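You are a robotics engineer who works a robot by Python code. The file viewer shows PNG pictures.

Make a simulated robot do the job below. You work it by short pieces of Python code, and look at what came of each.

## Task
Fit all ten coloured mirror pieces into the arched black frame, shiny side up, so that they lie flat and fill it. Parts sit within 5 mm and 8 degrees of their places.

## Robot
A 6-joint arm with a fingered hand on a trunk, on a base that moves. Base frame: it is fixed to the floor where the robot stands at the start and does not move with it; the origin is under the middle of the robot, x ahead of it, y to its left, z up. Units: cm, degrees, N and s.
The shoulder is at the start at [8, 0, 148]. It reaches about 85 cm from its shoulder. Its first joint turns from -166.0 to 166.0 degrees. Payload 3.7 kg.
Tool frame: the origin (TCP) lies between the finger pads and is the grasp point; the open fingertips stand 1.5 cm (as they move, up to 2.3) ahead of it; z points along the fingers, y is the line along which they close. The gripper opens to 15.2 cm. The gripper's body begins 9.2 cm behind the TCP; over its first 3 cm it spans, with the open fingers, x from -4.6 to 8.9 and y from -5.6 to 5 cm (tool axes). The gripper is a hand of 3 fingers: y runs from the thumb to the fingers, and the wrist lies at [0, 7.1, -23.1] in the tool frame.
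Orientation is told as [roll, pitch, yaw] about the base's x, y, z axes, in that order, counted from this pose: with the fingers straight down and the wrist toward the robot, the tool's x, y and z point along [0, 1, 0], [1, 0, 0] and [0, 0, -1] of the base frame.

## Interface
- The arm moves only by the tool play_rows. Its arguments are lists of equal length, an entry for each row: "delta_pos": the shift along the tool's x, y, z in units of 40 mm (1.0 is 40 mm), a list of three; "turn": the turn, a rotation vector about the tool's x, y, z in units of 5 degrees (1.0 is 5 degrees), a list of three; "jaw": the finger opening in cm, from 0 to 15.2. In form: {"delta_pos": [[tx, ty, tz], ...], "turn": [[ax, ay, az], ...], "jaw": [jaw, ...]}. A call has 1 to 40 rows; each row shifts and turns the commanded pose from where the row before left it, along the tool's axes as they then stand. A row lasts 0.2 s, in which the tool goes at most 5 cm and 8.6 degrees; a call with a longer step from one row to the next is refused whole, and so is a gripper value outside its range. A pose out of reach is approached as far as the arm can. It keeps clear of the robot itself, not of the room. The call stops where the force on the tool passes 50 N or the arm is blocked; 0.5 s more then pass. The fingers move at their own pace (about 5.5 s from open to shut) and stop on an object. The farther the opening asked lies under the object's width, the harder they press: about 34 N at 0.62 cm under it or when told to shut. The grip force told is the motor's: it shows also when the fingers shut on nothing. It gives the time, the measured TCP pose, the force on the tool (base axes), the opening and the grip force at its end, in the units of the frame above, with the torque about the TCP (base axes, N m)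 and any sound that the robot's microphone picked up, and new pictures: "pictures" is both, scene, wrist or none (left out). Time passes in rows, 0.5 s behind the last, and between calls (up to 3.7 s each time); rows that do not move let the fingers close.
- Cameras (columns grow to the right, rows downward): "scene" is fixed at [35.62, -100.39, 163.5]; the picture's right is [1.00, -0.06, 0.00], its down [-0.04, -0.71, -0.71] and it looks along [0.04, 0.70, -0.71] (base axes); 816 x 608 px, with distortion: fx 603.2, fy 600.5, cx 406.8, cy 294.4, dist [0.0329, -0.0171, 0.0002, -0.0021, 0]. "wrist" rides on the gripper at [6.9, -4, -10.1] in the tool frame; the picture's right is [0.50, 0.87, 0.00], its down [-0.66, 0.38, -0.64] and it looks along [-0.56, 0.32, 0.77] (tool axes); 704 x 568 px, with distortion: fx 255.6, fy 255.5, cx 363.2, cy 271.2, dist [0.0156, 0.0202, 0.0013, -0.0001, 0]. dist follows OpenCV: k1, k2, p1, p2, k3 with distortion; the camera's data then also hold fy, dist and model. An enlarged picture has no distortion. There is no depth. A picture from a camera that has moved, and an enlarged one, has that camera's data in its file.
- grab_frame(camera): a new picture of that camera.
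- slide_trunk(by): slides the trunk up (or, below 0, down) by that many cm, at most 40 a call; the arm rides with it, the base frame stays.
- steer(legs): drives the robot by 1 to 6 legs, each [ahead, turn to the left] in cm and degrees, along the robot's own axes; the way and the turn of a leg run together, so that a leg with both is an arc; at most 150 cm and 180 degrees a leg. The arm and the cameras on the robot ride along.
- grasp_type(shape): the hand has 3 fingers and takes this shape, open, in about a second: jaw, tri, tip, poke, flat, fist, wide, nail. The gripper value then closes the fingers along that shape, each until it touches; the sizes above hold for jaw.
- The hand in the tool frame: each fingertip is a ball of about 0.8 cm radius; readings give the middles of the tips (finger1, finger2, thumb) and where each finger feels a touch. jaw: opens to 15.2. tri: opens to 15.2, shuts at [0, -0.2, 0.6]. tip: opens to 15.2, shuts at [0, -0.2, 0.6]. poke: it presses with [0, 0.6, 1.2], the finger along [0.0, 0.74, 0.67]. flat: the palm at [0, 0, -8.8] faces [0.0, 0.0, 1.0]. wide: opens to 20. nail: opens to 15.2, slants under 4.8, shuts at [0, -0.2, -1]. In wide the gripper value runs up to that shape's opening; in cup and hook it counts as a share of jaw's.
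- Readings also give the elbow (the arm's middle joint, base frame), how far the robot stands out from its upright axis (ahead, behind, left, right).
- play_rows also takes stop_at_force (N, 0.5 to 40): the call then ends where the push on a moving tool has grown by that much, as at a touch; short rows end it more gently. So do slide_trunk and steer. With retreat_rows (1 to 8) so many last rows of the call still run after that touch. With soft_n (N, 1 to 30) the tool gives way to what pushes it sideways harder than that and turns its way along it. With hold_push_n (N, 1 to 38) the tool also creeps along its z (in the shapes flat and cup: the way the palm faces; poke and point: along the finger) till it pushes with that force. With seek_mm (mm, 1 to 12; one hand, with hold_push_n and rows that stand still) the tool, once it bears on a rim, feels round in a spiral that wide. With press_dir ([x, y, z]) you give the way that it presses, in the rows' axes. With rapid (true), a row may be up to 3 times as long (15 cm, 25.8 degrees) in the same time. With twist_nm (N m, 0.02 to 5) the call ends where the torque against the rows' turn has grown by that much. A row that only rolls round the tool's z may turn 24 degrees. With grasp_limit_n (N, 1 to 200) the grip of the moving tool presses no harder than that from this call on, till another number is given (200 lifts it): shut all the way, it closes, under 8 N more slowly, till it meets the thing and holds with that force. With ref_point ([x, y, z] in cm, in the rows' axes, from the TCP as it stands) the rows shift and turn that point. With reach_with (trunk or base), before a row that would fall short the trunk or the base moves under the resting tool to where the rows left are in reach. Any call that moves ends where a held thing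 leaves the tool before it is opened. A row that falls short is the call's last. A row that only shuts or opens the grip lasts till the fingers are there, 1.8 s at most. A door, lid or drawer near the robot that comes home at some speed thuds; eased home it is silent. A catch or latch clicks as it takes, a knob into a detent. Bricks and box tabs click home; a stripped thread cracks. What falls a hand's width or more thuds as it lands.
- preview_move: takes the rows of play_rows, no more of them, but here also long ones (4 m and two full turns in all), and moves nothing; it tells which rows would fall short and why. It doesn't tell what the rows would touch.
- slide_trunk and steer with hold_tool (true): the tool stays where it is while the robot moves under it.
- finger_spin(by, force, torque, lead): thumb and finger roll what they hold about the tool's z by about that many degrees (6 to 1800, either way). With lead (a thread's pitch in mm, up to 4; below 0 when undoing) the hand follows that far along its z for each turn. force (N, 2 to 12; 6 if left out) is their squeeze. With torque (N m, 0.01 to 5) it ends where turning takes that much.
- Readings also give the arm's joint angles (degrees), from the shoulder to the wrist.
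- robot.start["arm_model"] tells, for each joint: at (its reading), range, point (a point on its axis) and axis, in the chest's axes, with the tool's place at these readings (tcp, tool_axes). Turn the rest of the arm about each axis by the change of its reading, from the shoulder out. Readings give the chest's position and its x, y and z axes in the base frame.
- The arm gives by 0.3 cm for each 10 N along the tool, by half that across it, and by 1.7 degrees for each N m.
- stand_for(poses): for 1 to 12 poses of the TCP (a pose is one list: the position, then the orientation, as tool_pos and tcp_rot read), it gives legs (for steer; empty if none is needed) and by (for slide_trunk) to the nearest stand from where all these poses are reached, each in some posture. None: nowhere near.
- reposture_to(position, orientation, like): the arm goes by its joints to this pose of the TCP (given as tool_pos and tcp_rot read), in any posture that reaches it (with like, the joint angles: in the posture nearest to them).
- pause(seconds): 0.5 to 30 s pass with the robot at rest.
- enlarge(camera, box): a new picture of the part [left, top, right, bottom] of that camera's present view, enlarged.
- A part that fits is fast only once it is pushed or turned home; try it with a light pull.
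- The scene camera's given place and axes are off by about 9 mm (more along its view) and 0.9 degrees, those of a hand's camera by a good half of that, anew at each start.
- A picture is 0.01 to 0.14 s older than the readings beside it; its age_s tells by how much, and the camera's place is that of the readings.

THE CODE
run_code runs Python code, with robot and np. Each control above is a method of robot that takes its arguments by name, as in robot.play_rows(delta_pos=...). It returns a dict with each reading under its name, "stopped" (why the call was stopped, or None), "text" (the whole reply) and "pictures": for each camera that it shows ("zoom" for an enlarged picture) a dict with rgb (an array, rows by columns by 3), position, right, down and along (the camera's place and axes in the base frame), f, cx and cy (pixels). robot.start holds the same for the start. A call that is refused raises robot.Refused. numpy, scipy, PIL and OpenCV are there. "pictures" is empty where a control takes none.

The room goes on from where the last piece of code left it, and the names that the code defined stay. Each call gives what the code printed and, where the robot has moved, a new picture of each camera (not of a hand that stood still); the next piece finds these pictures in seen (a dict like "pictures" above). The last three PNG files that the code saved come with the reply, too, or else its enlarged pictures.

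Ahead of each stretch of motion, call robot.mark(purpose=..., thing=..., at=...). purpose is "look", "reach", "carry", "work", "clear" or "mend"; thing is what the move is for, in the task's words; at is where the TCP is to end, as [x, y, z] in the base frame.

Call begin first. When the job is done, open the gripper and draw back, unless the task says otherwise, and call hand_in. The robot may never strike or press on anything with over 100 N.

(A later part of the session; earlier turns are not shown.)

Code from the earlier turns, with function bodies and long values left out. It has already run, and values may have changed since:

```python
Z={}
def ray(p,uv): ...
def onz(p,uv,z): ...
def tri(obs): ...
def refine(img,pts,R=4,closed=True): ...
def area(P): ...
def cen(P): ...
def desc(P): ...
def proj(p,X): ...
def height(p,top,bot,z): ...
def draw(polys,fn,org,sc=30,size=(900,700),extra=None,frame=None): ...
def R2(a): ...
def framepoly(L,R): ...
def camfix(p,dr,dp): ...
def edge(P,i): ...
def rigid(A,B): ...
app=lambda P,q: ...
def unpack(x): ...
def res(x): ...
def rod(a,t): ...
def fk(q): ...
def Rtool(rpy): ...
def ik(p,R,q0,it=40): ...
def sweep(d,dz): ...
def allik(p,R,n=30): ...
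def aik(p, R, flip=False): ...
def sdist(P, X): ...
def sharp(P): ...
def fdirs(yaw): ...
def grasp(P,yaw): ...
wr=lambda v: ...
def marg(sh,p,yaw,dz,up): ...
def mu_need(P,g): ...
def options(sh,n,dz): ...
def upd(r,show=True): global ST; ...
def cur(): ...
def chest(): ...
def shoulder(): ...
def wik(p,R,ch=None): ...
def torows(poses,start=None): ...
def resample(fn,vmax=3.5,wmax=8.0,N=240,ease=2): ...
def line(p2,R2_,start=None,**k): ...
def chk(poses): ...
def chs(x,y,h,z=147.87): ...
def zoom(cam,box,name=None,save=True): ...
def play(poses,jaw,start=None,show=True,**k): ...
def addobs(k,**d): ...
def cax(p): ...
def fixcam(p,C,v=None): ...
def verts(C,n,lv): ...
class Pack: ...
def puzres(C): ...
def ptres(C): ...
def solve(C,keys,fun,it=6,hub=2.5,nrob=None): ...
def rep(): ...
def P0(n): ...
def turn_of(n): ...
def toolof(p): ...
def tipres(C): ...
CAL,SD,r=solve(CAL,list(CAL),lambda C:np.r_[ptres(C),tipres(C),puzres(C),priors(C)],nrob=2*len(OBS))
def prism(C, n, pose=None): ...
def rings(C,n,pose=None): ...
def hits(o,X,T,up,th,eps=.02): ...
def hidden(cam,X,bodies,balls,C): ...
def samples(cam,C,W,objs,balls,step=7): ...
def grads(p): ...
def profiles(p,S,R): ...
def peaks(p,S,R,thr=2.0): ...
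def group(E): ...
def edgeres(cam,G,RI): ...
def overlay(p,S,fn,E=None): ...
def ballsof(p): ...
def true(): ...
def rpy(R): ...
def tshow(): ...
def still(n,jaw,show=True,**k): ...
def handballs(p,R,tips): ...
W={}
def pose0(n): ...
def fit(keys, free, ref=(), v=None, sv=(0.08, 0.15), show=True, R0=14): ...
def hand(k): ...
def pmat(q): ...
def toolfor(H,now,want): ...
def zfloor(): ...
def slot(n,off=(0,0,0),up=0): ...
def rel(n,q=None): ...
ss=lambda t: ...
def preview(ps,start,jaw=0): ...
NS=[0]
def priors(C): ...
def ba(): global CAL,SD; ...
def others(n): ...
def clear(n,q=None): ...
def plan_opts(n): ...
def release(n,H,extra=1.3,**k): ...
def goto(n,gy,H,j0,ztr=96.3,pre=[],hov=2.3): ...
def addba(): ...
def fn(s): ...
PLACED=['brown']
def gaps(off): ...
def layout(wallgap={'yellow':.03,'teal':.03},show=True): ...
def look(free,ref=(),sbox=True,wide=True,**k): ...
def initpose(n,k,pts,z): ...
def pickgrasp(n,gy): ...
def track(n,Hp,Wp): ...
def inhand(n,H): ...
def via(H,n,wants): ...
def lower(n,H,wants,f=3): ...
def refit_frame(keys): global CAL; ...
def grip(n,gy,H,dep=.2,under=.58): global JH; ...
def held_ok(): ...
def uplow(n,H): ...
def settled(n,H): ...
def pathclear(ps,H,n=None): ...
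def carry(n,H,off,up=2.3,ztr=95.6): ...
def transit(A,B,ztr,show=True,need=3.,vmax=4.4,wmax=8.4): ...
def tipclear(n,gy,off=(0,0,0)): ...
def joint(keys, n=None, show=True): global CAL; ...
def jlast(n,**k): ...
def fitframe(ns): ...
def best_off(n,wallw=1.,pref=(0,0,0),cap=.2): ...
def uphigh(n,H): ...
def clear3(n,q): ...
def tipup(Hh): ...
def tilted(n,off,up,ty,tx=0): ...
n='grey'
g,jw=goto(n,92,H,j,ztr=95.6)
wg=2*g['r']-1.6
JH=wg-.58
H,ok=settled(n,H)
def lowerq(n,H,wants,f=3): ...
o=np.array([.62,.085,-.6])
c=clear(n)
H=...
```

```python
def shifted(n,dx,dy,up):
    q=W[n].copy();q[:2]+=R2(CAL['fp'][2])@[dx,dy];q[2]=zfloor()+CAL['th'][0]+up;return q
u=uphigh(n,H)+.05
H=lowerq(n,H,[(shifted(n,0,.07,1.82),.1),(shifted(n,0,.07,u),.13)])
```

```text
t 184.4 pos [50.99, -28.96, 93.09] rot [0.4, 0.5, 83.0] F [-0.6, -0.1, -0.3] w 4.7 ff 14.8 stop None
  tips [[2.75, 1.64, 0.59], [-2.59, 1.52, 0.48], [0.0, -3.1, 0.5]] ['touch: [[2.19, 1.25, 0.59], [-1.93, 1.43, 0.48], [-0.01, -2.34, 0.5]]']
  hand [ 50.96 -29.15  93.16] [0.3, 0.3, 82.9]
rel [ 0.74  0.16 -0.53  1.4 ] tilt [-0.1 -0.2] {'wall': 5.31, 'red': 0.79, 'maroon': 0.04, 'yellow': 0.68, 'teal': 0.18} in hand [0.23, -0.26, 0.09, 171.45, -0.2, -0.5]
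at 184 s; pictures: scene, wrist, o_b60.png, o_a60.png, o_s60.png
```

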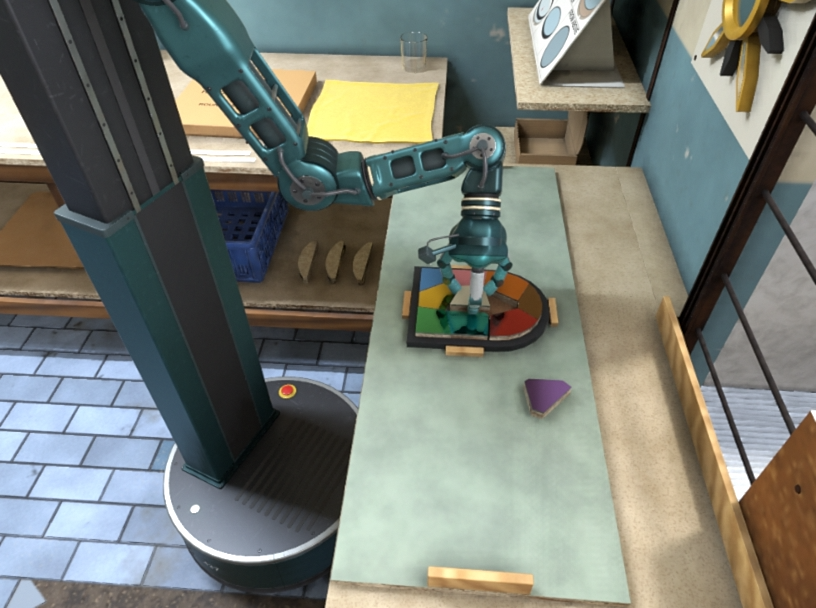

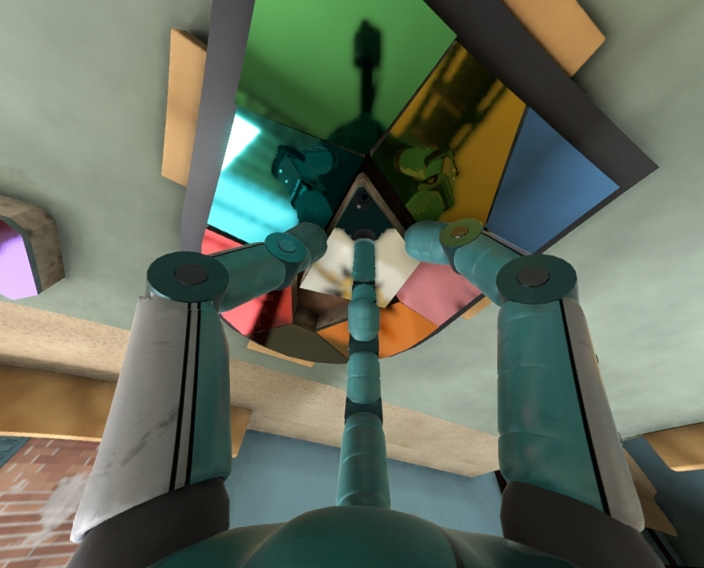

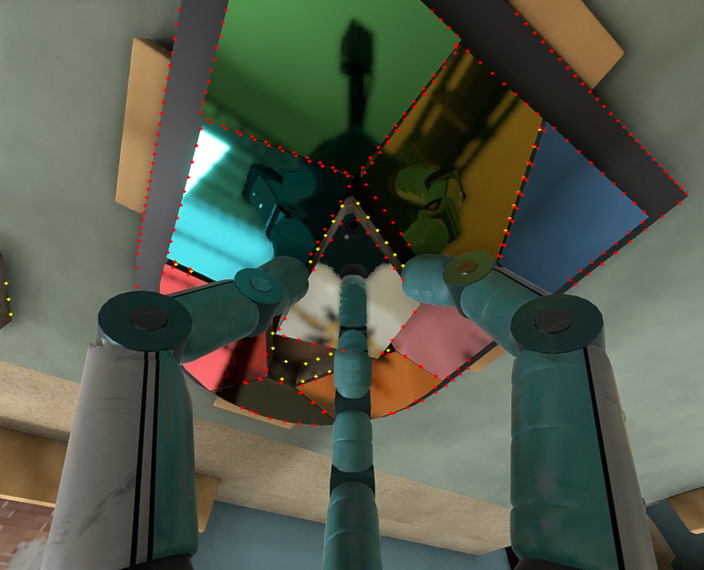

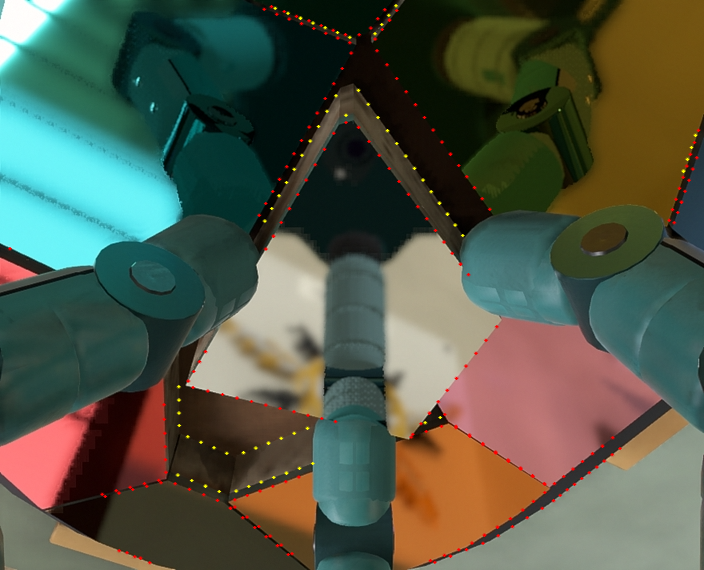

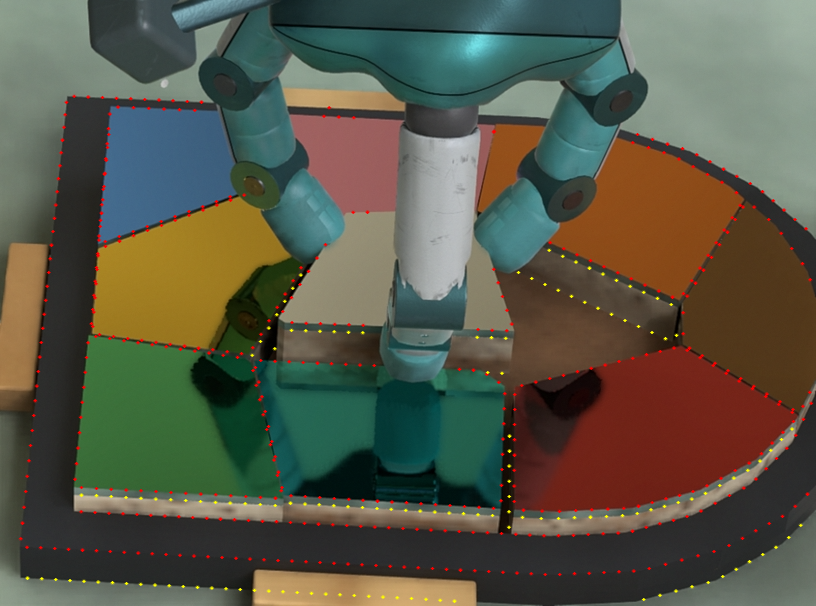

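```python
u=uphigh(n,H)
H=lowerq(n,H,[(slot(n,(.2,-.13,-.1),u),.17),(slot(n,(-.15,-.04,0),u),.12)],3);jlast(n);
```

```text
t 186.5 pos [50.15, -29.19, 93.06] rot [0.8, 0.6, 83.5] F [1.7, -0.7, 0.6] w 4.71 ff 15.0 stop None
  tips [[2.6, 1.62, 0.46], [-2.59, 1.52, 0.48], [0.0, -3.1, 0.5]] ['touch: [[2.21, 1.24, 0.56], [-1.96, 1.31, 0.51], [-0.02, -2.4, 0.53]]']
  hand [ 50.03 -29.29  93.03] [0.7, 0.3, 83.5]
rel [-0.15 -0.12  0.08  1.28] tilt [0.1 0.4] {'wall': 4.46, 'dgreen': -0.0, 'maroon': 0.21, 'yellow': 0.01, 'teal': 0.0} in hand [0.21, -0.27, 0.08, 171.51, -0.31, -0.28]
  joint res 0.20 frame [ 42.015 -27.9  ] -8.04
     brown [0.11 0.05 0.32 0.  ] {'wall': -0.0, 'red': 0.11, 'orange': 0.11}
     red [ 0.1  -0.01  0.38  0.  ] {'wall': -0.0, 'brown': 0.11, 'teal': 0.31}
     orange [ 0.04  0.07 -0.05  0.  ] {'wall': 0.02, 'brown': 0.11, 'maroon': 0.0}
     dgreen [-0.12 -0.07  0.02  0.  ] {'wall': -0.01, 'yellow': 0.13, 'teal': 0.03, 'grey': -0.0}
     blue [-0.08  0.09  0.06  0.  ] {'wall': 0.02, 'maroon': 0.21, 'yellow': 0.12}
     maroon [ 0.08  0.07 -0.52  0.  ] {'wall': 0.01, 'orange': 0.0, 'blue': 0.21, 'yellow': 0.19, 'grey': 0.22}
     yellow [-0.06  0.01  0.54  0.  ] {'wall': 0.05, 'dgreen': 0.13, 'blue': 0.12, 'maroon': 0.19, 'teal': 0.38, 'grey': 0.01}
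     teal [-0.15 -0.07 -0.    0.  ] {'wall': 0.04, 'red': 0.31, 'dgreen': 0.03, 'yellow': 0.38, 'grey': 0.01}
     grey [-0.16 -0.12  0.07  1.28] {'wall': 4.46, 'dgreen': -0.0, 'maroon': 0.22, 'yellow': 0.01, 'teal': 0.01}
at 186 s; pictures: scene, wrist, o_b61.png, o_a61.png, o_s61.png
```

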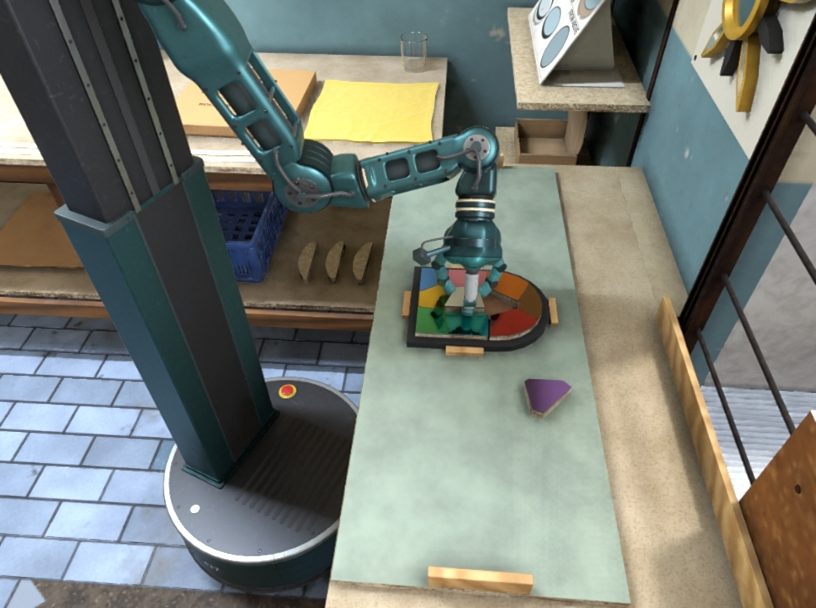

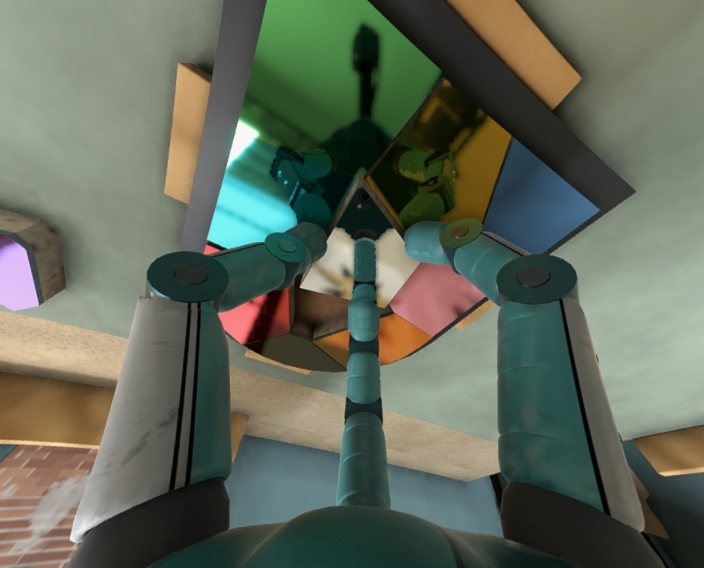

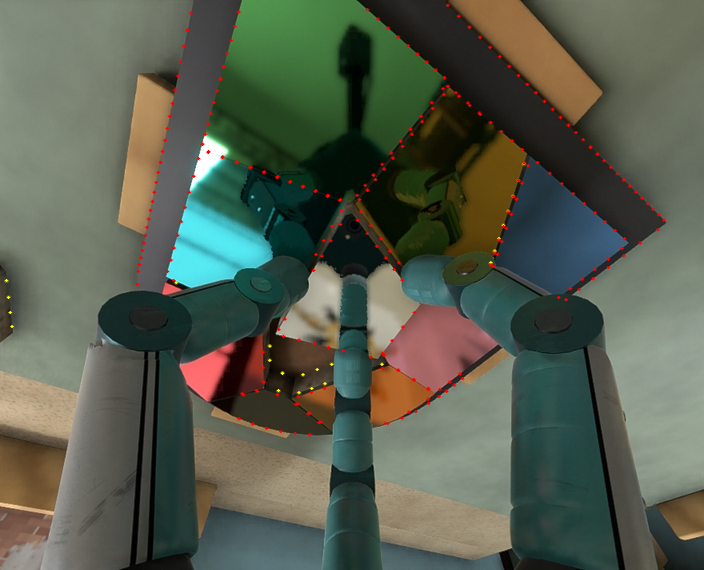

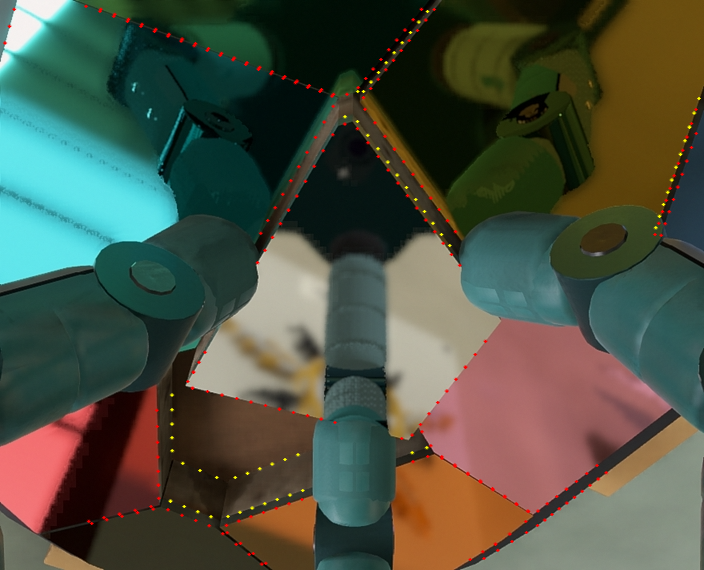

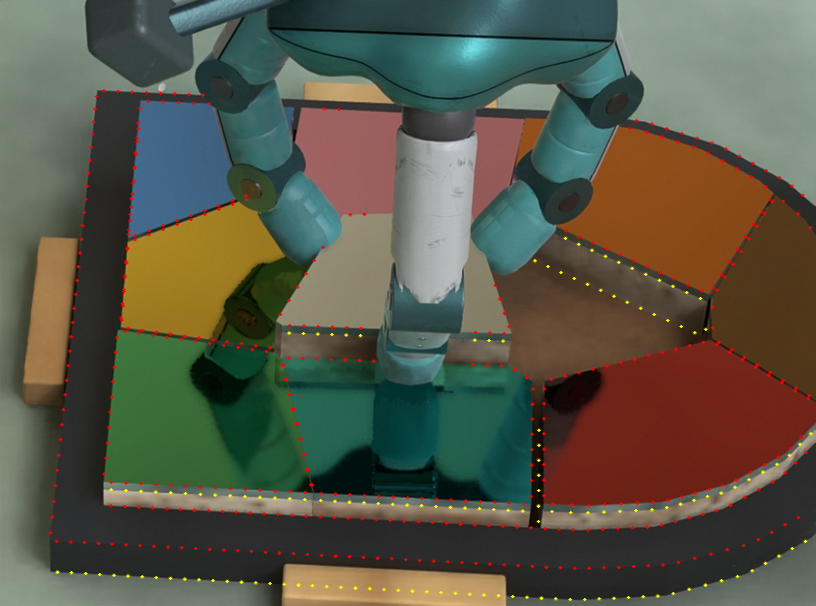

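```python
j=release(n,H,extra=1.0)
H=look({n:(.12,.12,2,2)},others(n),v=Z['a%d'%NS[0]]['v']);print(rel(n).round(2),np.degrees(W[n][4:]).round(1),clear(n))
PLACED.append('grey');o=best_off('purple')
```

```text
t 187.9 pos [50.0, -29.2, 93.03] rot [0.8, 0.6, 83.5] F [0.6, -0.4, 0.1] w 5.73 ff 0.1 stop None
  tips [[3.01, 1.87, 0.58], [-3.11, 1.76, 0.54], [-0.05, -3.6, 0.63]] ['mean force: [0.43, 0.34, 0.01]']
  view [ 0.085 -0.067  0.057] [ 0.23 -0.06 -0.04]
   grey [ 49.84 -29.46  91.69] [-105.3    0.1   -0.1] d [0.07 0.08 0.01]  b62:53/0.31 a62:115/0.14 s62:50/0.14
   ref frame  b62:135/0.44 a62:38/0.16 s62:390/0.16
   ref red  b62:19/0.26 a62:50/0.15 s62:139/0.25
   ref dgreen  b62:80/0.39 a62:61/0.43 s62:118/0.39
   ref blue  b62:51/0.38 a62:26/1.74 s62:43/0.16
   ref yellow  b62:58/0.57 a62:80/0.65 s62:68/0.93
   ref teal  b62:49/0.59 a62:78/0.24 s62:117/0.28
   ref maroon  b62:28/0.32 a62:82/0.63 s62:11/0.24
   ref purple  b62:8/0.54
   ref orange  b62:35/0.43 a62:80/0.42 s62:98/0.18
   ref brown  b62:30/0.20 a62:42/0.12 s62:33/0.21
  hand [ 49.95 -29.32  93.03] [0.7, 0.3, 83.5]
[-0.09 -0.04 -0.17  0.01] [ 0.1 -0.1] {'wall': 4.51, 'dgreen': 0.11, 'maroon': 0.15, 'yellow': 0.02, 'teal': 0.09}
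  best [ 0.04 -0.01  0.02] {'wall': 3.9, 'brown': 0.13, 'red': 0.07, 'orange': 0.14, 'maroon': 0.07, 'teal': 0.23, 'grey': 0.19}
at 188 s; pictures: scene, wrist, o_b62.png, o_a62.png, o_s62.png
```

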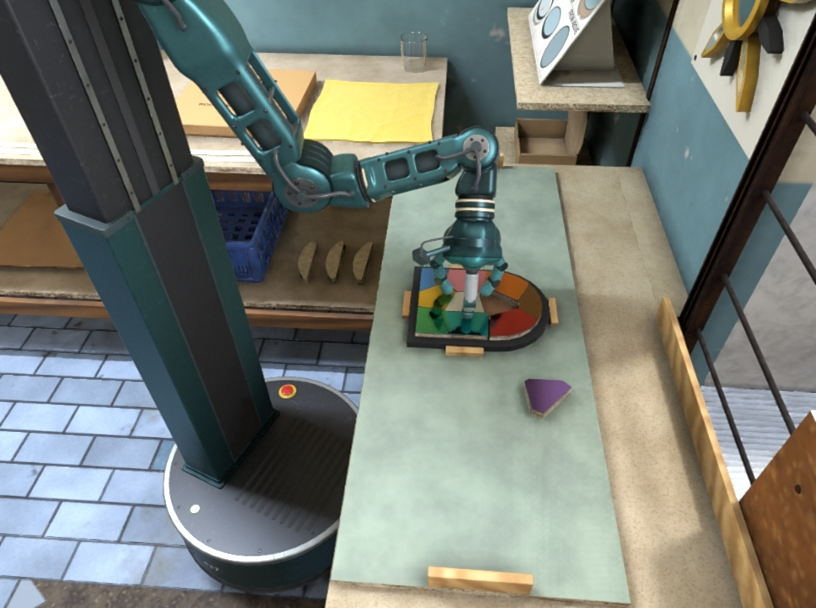

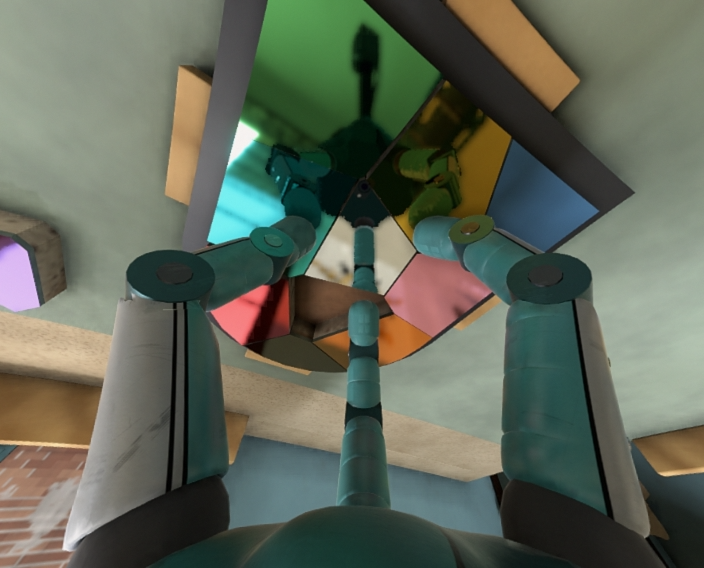

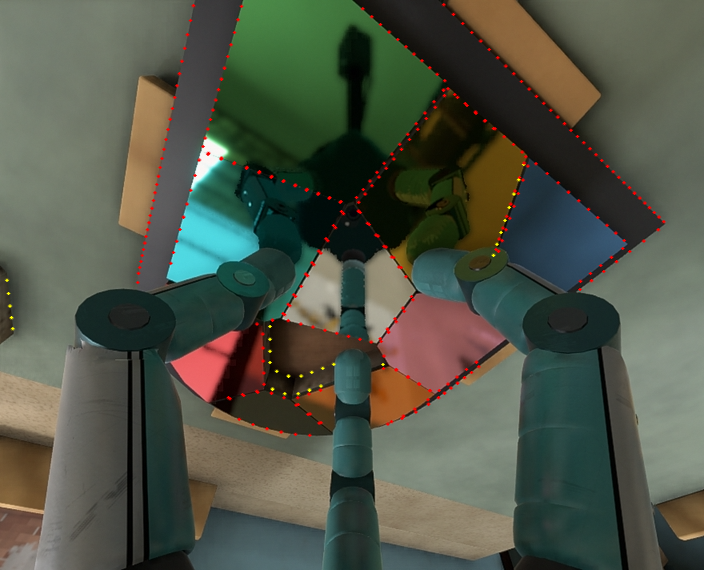

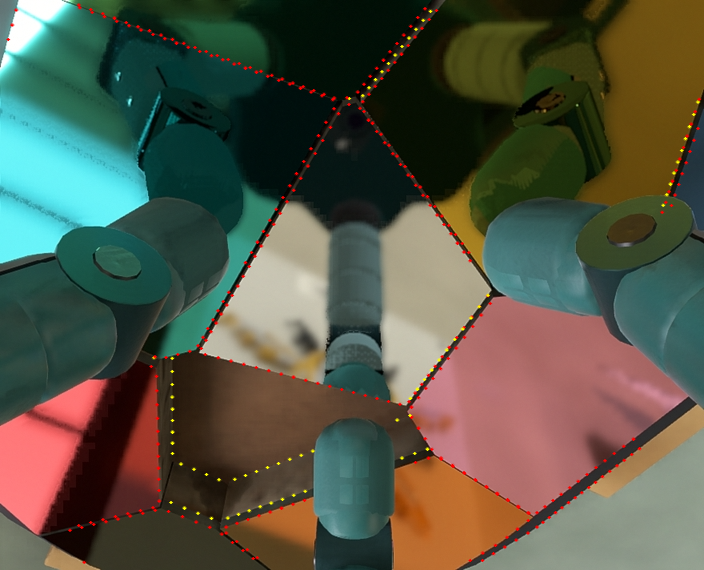

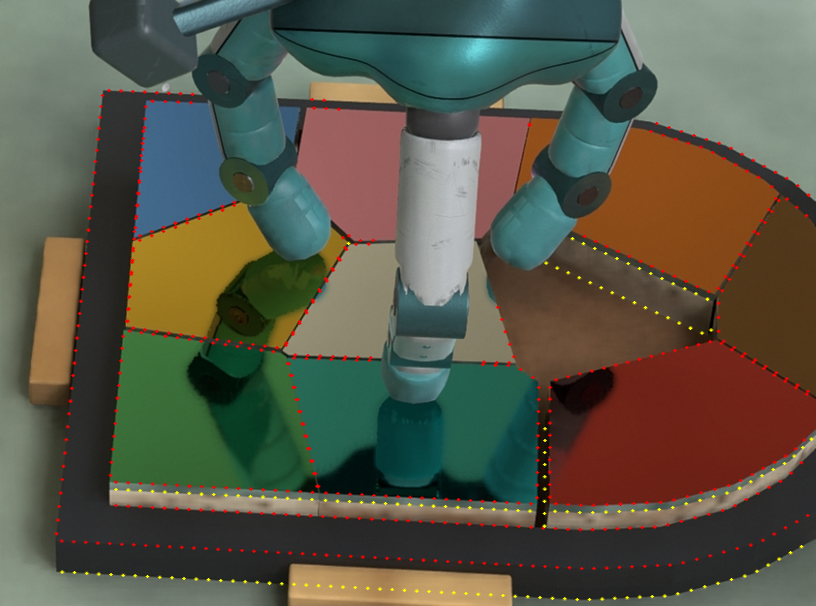

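```python
H=jlast(None,show=False)
n='purple';tipclear(n,240)
g,jw=goto(n,240,H,j,ztr=95.6)
H=look({},others([]),show=False)
H=grip(n,240,H,dep=.16)
H,ok=settled(n,H)
if ok:
    H=carry(n,H,(.06,-.03,0),up=2.35,ztr=95.6);H=jlast(n);o=best_off(n)
```

```text
240 [-8. 13. -0.] [2.48 2.37 2.89] pick {} frame 6.8 place {'red': -1.18, 'grey': -1.13, 'orange': -1.15}
  transit psi 96 -> 160 turn 46 margin 7.6 lean 0 beta 0 bulge 0 rows 9 (np.float64(7.9), array([  -2.,   34.,   62.,  -17.,  -59., -153.]))
t 190.2 pos [59.03, -48.05, 93.38] rot [0.1, -0.3, 129.8] F [0.2, 0.4, -0.5] w 5.79 ff 0.0 stop None
  tips [[3.01, 1.87, 0.58], [-3.17, 1.83, 0.55], [-0.05, -3.6, 0.63]] []
  aim [ 58.89 -48.22  93.47] 129.5
  hand [ 58.93 -48.16  93.46] [-0.0, -0.4, 129.7]
  hand [ 58.97 -48.18  91.45] [0.0, 0.3, 129.6]
  aim [ 58.89 -48.22  91.33] 4.71 [-8. 13. -0.] [2.5 2.4 2.9]
t 192.4 pos [59.0, -48.02, 91.18] rot [0.0, 0.4, 129.7] F [-0.8, 0.2, -0.2] w 4.64 ff 15.0 stop None
  tips [[2.49, 1.39, 0.54], [-2.55, 1.42, 0.57], [0.02, -2.99, 0.51]] ['mean force: [0.01, -0.16, -0.06]', 'touch: [[2.05, 1.07, 0.54], [-2.13, 1.1, 0.51], [-0.03, -2.52, 0.57]]']
  view [-0.31   0.112  0.092] [0.18 0.04 0.  ]
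   purple [ 59.3  -48.29  91.2 ] [-0.2  0.9  0.4] d [0.15 0.06 0.03]  b65:53/0.21 a65:155/0.14 s65:103/0.15
   ref frame  b65:61/0.09 a65:38/0.14 s65:93/0.53
   ref red  b65:24/0.31 s65:1/1.28
   ref dgreen  b65:24/0.31
   ref blue  b65:12/0.54
   ref yellow  b65:16/0.37
   ref orange  b65:10/0.14
   ref brown  b65:12/0.70
  hand [ 58.95 -48.15  91.32] [-0.1, 0.3, 129.6]
  in hand [-0.18, -0.33, 0.11, -129.85, -1.29, -0.22]
  hand [ 58.95 -48.15  91.32] [-0.1, 0.3, 129.6]
   [-0.18, -0.33, 0.11, -129.85, -1.29, -0.22] [-0.18, -0.33, 0.11, -129.85, -1.33, -0.23]
  transit psi 160 -> -115 turn -257 margin 4.1 lean 20 bulge 8 rows 34 (np.float64(4.0), array([ -8.,  21.,  85.,  39., -92., 112.]))
  farthest 69.6 clear 0.98
t 199.9 pos [55.06, -29.76, 94.02] rot [0.1, 0.8, -127.7] F [0.3, 0.0, -0.9] w 4.61 ff 15.0 stop None
  tips [[2.42, 1.36, 0.52], [-2.55, 1.42, 0.57], [0.02, -2.99, 0.51]] ['touch: [[2.05, 1.19, 0.51], [-2.12, 1.11, 0.53], [0.06, -2.45, 0.54]]']
  view [-0.276 -0.069 -0.008] [ 0.02 -0.06 -0.1 ]
   purple [ 55.09 -29.56  94.03] [102.3  -0.6  -0.3] d [-0.29 -0.07 -0.01]  b67:55/0.23 a67:148/0.19 s67:74/0.22
   ref frame  b67:140/0.21 a67:9/0.36 s67:327/0.15
   ref red  b67:41/0.51 a67:68/0.74 s67:139/0.24
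   ref dgreen  b67:25/0.30 a67:31/0.48 s67:68/0.32
   ref blue  b67:27/0.23 a67:35/0.26 s67:47/0.47
   ref yellow  b67:14/0.47 a67:45/0.48 s67:65/0.30
   ref teal  b67:17/0.11 a67:39/0.46 s67:124/0.20
   ref maroon  b67:14/0.08 a67:38/0.42 s67:57/0.43
   ref grey  b67:11/0.37 a67:26/0.13 s67:63/0.26
   ref orange  b67:38/0.37 a67:93/0.41 s67:17/0.49
   ref brown  b67:72/0.29 a67:68/0.52 s67:49/0.18
  hand [ 55.04 -29.93  94.14] [0.0, 0.9, -127.8]
rel [ 0.13  0.   -0.12  2.35] {'wall': 3.82, 'brown': 0.03, 'red': 0.04, 'orange': 0.08, 'maroon': 0.15, 'teal': 0.3, 'grey': 0.29} in hand [  -0.19   -0.33    0.12 -129.88   -1.15    0.54]
  joint res 0.19 frame [ 41.999 -27.907] -8.05
     brown [0.11 0.05 0.37 0.  ] {'wall': -0.0, 'red': 0.09, 'orange': 0.09, 'purple': 0.02}
     red [ 0.13 -0.    0.39  0.  ] {'wall': -0.02, 'brown': 0.09, 'teal': 0.33, 'purple': 0.04}
     orange [ 0.06  0.07 -0.12  0.  ] {'wall': 0.03, 'brown': 0.09, 'maroon': 0.04, 'purple': 0.08}
     dgreen [-0.09 -0.07  0.06  0.  ] {'wall': 0.03, 'yellow': 0.17, 'teal': 0.0, 'grey': 0.11}
     blue [-0.05  0.1   0.    0.  ] {'wall': 0.01, 'maroon': 0.19, 'yellow': 0.09}
     maroon [ 0.08  0.09 -0.23  0.  ] {'wall': 0.01, 'orange': 0.04, 'blue': 0.19, 'yellow': 0.2, 'grey': 0.15, 'purple': 0.17}
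     yellow [-0.08  0.04  0.32  0.  ] {'wall': 0.03, 'dgreen': 0.17, 'blue': 0.09, 'maroon': 0.2, 'teal': 0.42, 'grey': 0.07}
     teal [-0.14 -0.07  0.18  0.  ] {'wall': 0.03, 'red': 0.33, 'dgreen': 0.0, 'yellow': 0.42, 'grey': 0.1, 'purple': 0.3}
     grey [-0.08 -0.02 -0.08  0.  ] {'wall': 4.53, 'dgreen': 0.11, 'maroon': 0.15, 'yellow': 0.07, 'teal': 0.1, 'purple': 0.29}
     purple [ 0.15  0.   -0.12  2.35] {'wall': 3.81, 'brown': 0.02, 'red': 0.04, 'orange': 0.08, 'maroon': 0.17, 'teal': 0.3, 'grey': 0.29}
  best [ 0.04 -0.01 -0.02] {'wall': 3.9, 'brown': 0.13, 'red': 0.07, 'orange': 0.14, 'maroon': 0.08, 'teal': 0.22, 'grey': 0.18}
at 200 s; pictures: scene, wrist, o_b67.png, o_a67.png, o_s67.png
```

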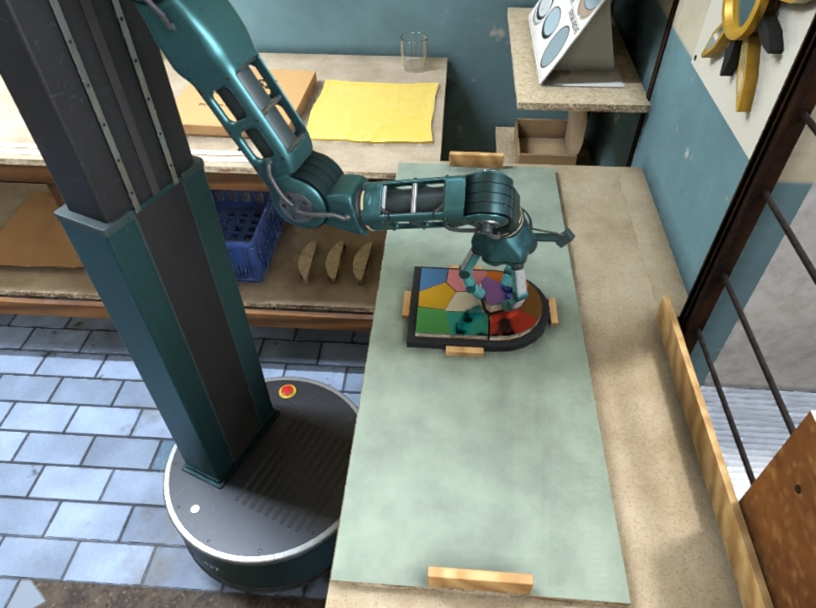

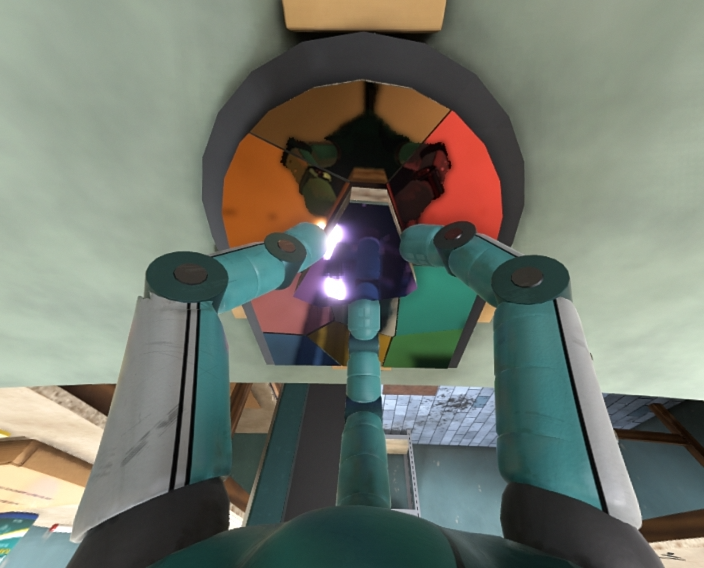

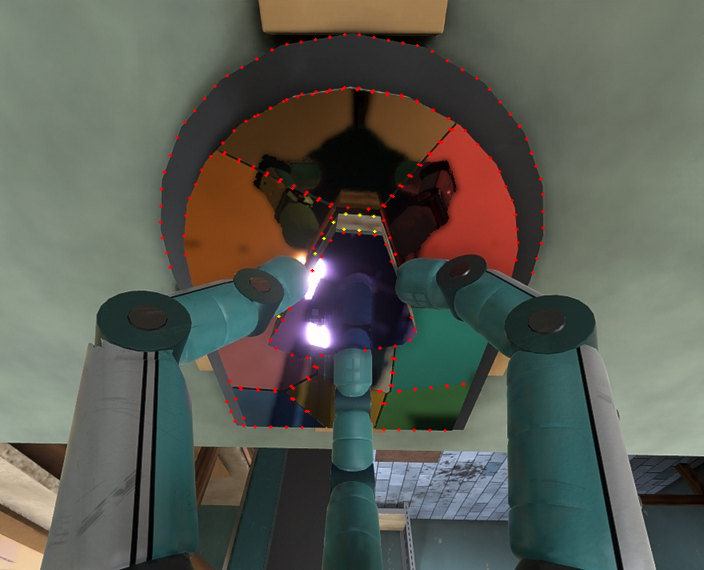

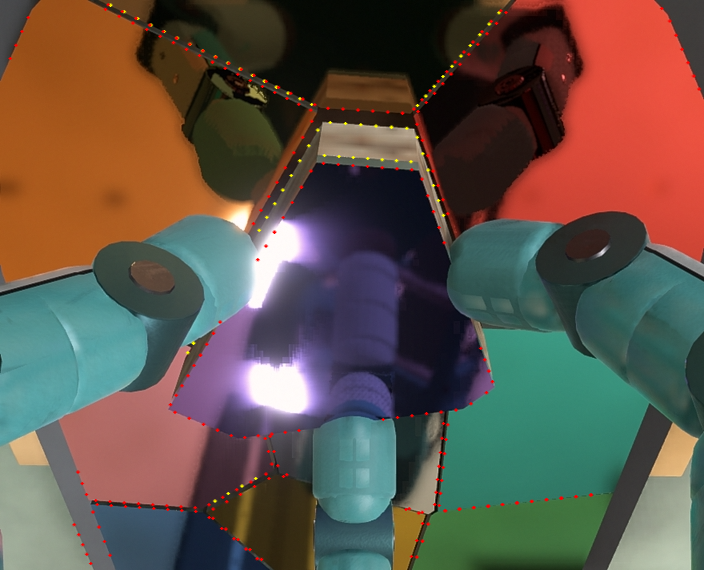

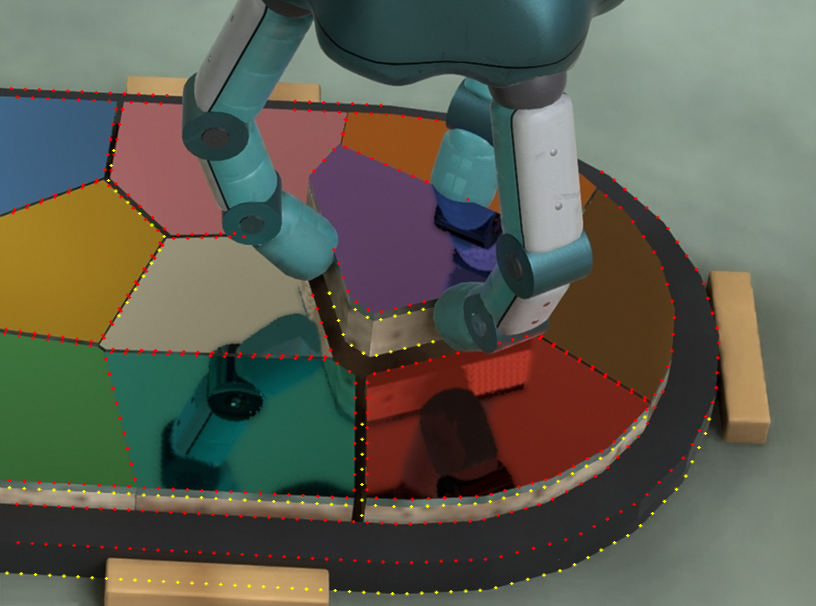

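```python
def clearb(n):
    q=W[n].copy();q[:2]=rings(CAL,n,q)['b'][:,:2].mean(0)-rings(CAL,n,q)['t'][:,:2].mean(0)+q[:2];return clear(n,q),rel(n,q).round(2)
print(clearb(n))
H=lowerq(n,H,[(shifted(n,-.11,.015,2.1),.2),(shifted(n,-.11,.015,1.85),.2)])
c,rb=clearb(n);print(c,rb)
if min(c.values())>=.03:
    H=lowerq(n,H,[(shifted(n,0,0,uphigh(n,H)),.12)],2.5);print(clearb(n))
```

```text
({'wall': 3.79, 'brown': 0.01, 'red': 0.02, 'orange': 0.08, 'maroon': 0.19, 'teal': 0.3, 'grey': 0.29}, array([ 0.16, -0.01, -0.12,  2.35]))
t 201.2 pos [54.96, -29.74, 93.57] rot [0.2, 0.9, -127.7] F [0.1, -0.1, 0.7] w 4.61 ff 15.3 stop None
  tips [[2.42, 1.36, 0.52], [-2.55, 1.42, 0.57], [0.02, -2.99, 0.51]] ['touch: [[2.05, 1.02, 0.55], [-2.08, 1.07, 0.43], [-0.04, -2.39, 0.44]]']
  hand [ 54.96 -29.91  93.67] [0.1, 0.9, -127.6]
rel [0.07 0.01 0.05 1.89] tilt [-0.7 -0.4] {'wall': 3.88, 'brown': 0.1, 'red': 0.08, 'orange': 0.1, 'maroon': 0.09, 'teal': 0.25, 'grey': 0.21} in hand [-0.18, -0.33, 0.1, -129.85, -1.15, 0.66]
{'wall': 3.86, 'brown': 0.08, 'red': 0.06, 'orange': 0.11, 'maroon': 0.12, 'teal': 0.25, 'grey': 0.22} [ 0.08 -0.01  0.05  1.89]
t 202.7 pos [54.93, -29.71, 93.05] rot [0.2, 0.9, -127.7] F [0.0, -0.2, -0.7] w 4.65 ff 15.1 stop None
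  tips [[2.39, 1.38, 0.52], [-2.55, 1.42, 0.57], [0.02, -2.99, 0.51]] ['touch: [[2.01, 1.13, 0.51], [-2.1, 1.16, 0.52], [-0.02, -2.36, 0.47]]']
  hand [ 54.98 -29.92  93.07] [0.1, 0.9, -127.6]
rel [ 0.09 -0.    0.1   1.3 ] tilt [ 0.  -0.6] {'wall': 3.86, 'brown': 0.08, 'red': 0.07, 'orange': 0.09, 'maroon': 0.11, 'teal': 0.26, 'grey': 0.23} in hand [-0.17, -0.32, 0.1, -129.83, -0.49, 0.37]
({'wall': 3.84, 'brown': 0.06, 'red': 0.07, 'orange': 0.08, 'maroon': 0.13, 'teal': 0.28, 'grey': 0.24}, array([0.11, 0.  , 0.1 , 1.3 ]))
at 203 s; pictures: scene, wrist, o_b69.png, o_a69.png, o_s69.png
```

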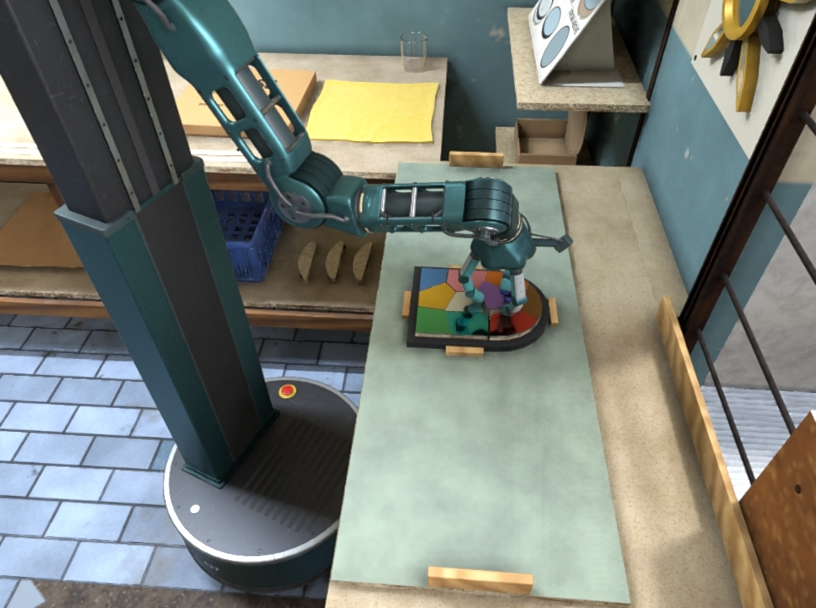

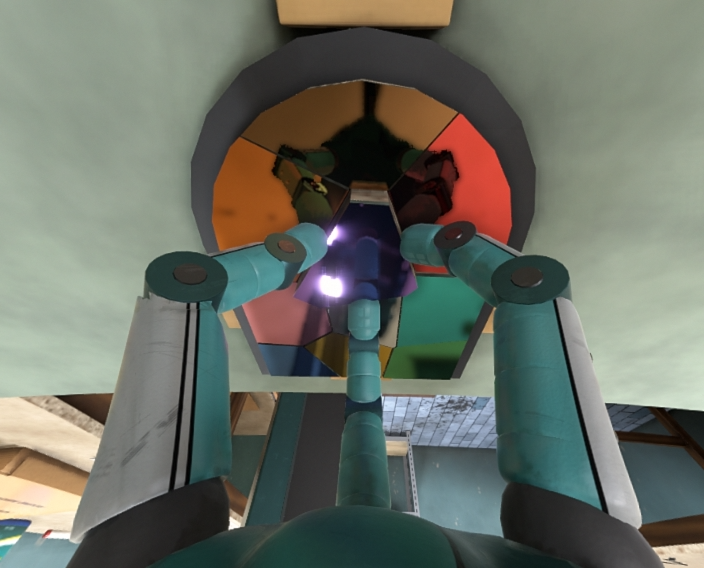

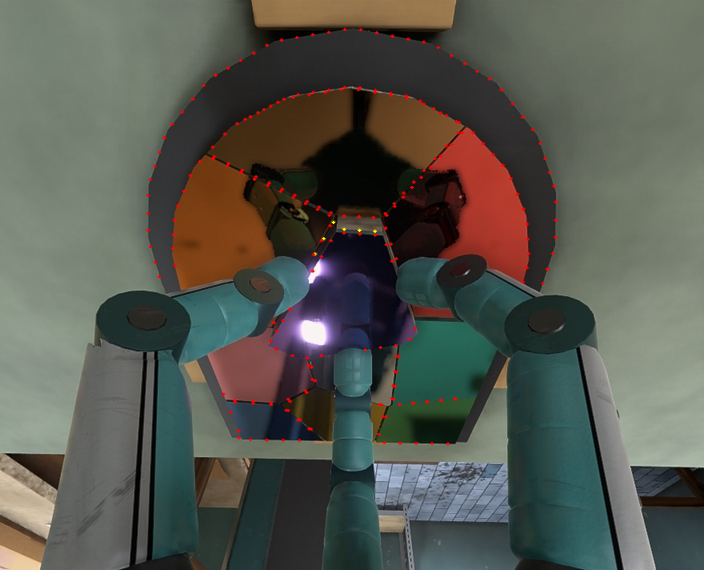

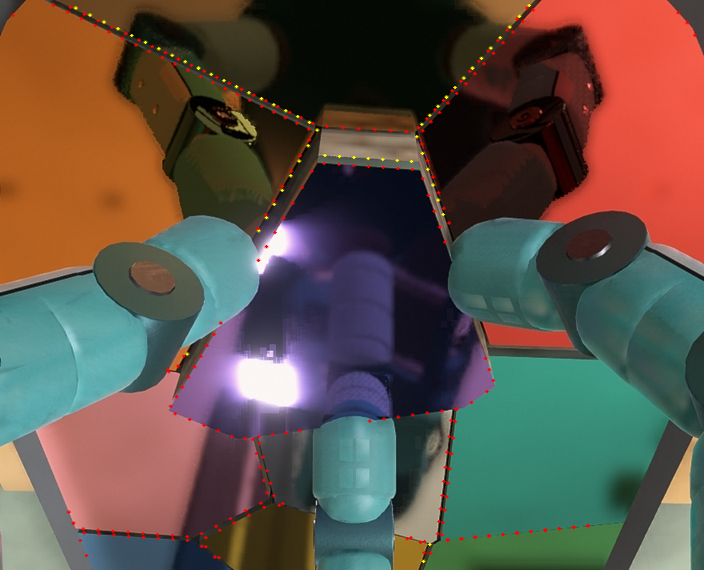

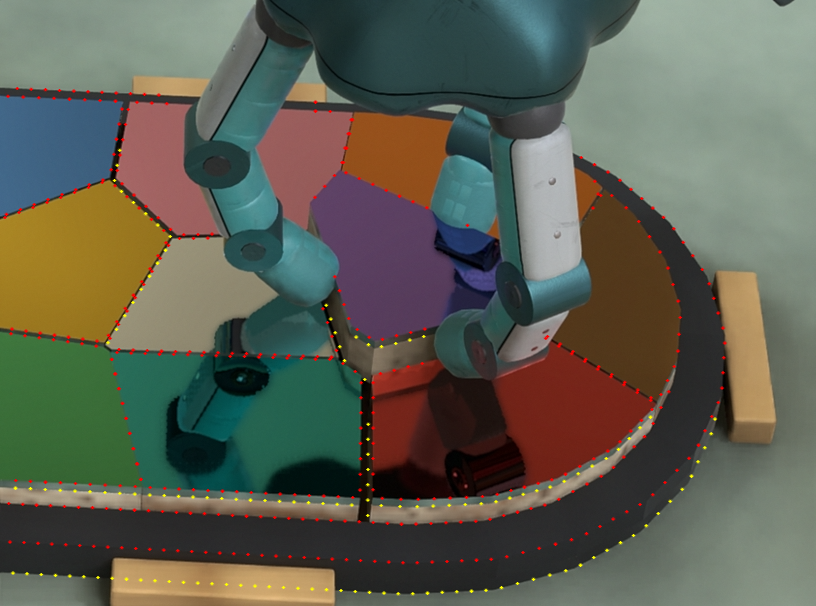

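```python
j=release(n,H,extra=1.1)
H=look({n:(.1,.15,2,2)},others(n),v=Z['a%d'%NS[0]]['v']);print(rel(n).round(2),np.degrees(W[n][4:]).round(1),clear(n))
```

```text
t 204.0 pos [54.93, -29.71, 93.08] rot [0.2, 0.9, -127.7] F [-0.4, 0.0, 0.1] w 5.88 ff 0.1 stop None
  tips [[3.17, 1.78, 0.61], [-3.15, 1.77, 0.57], [-0.04, -3.54, 0.46]] ['mean force: [-0.07, 0.09, -0.18]']
  view [-0.151 -0.132  0.17 ] [0.   0.01 0.05]
   purple [ 55.13 -29.56  91.7 ] [102.3   0.4  -0.1] d [ 0.1  -0.    0.02]  b70:48/0.42 a70:119/0.24 s70:65/0.41
   ref frame  b70:141/0.23 a70:12/0.25 s70:318/0.10
   ref red  b70:51/0.24 a70:93/0.40 s70:138/0.17
   ref dgreen  b70:33/0.12 a70:39/0.18 s70:70/0.11
   ref blue  b70:28/0.36 a70:25/0.36 s70:49/0.13
   ref yellow  b70:17/0.25 a70:25/0.35 s70:74/0.39
   ref teal  b70:36/0.14 a70:77/0.26 s70:125/0.18
   ref maroon  b70:28/0.27 a70:68/0.32 s70:68/0.25
   ref grey  b70:37/0.37 a70:98/0.18 s70:62/0.18
   ref orange  b70:45/0.31 a70:119/0.43 s70:35/0.33
   ref brown  b70:77/0.34 a70:75/0.21 s70:47/0.26
  hand [ 54.98 -29.92  93.11] [0.1, 0.9, -127.6]
[ 0.19  0.01 -0.14  0.02] [ 0.4 -0.1] {'wall': 3.77, 'brown': -0.02, 'red': 0.04, 'orange': 0.04, 'maroon': 0.2, 'teal': 0.33, 'grey': 0.32}
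at 204 s; pictures: scene, wrist, o_b70.png, o_a70.png, o_s70.png
```

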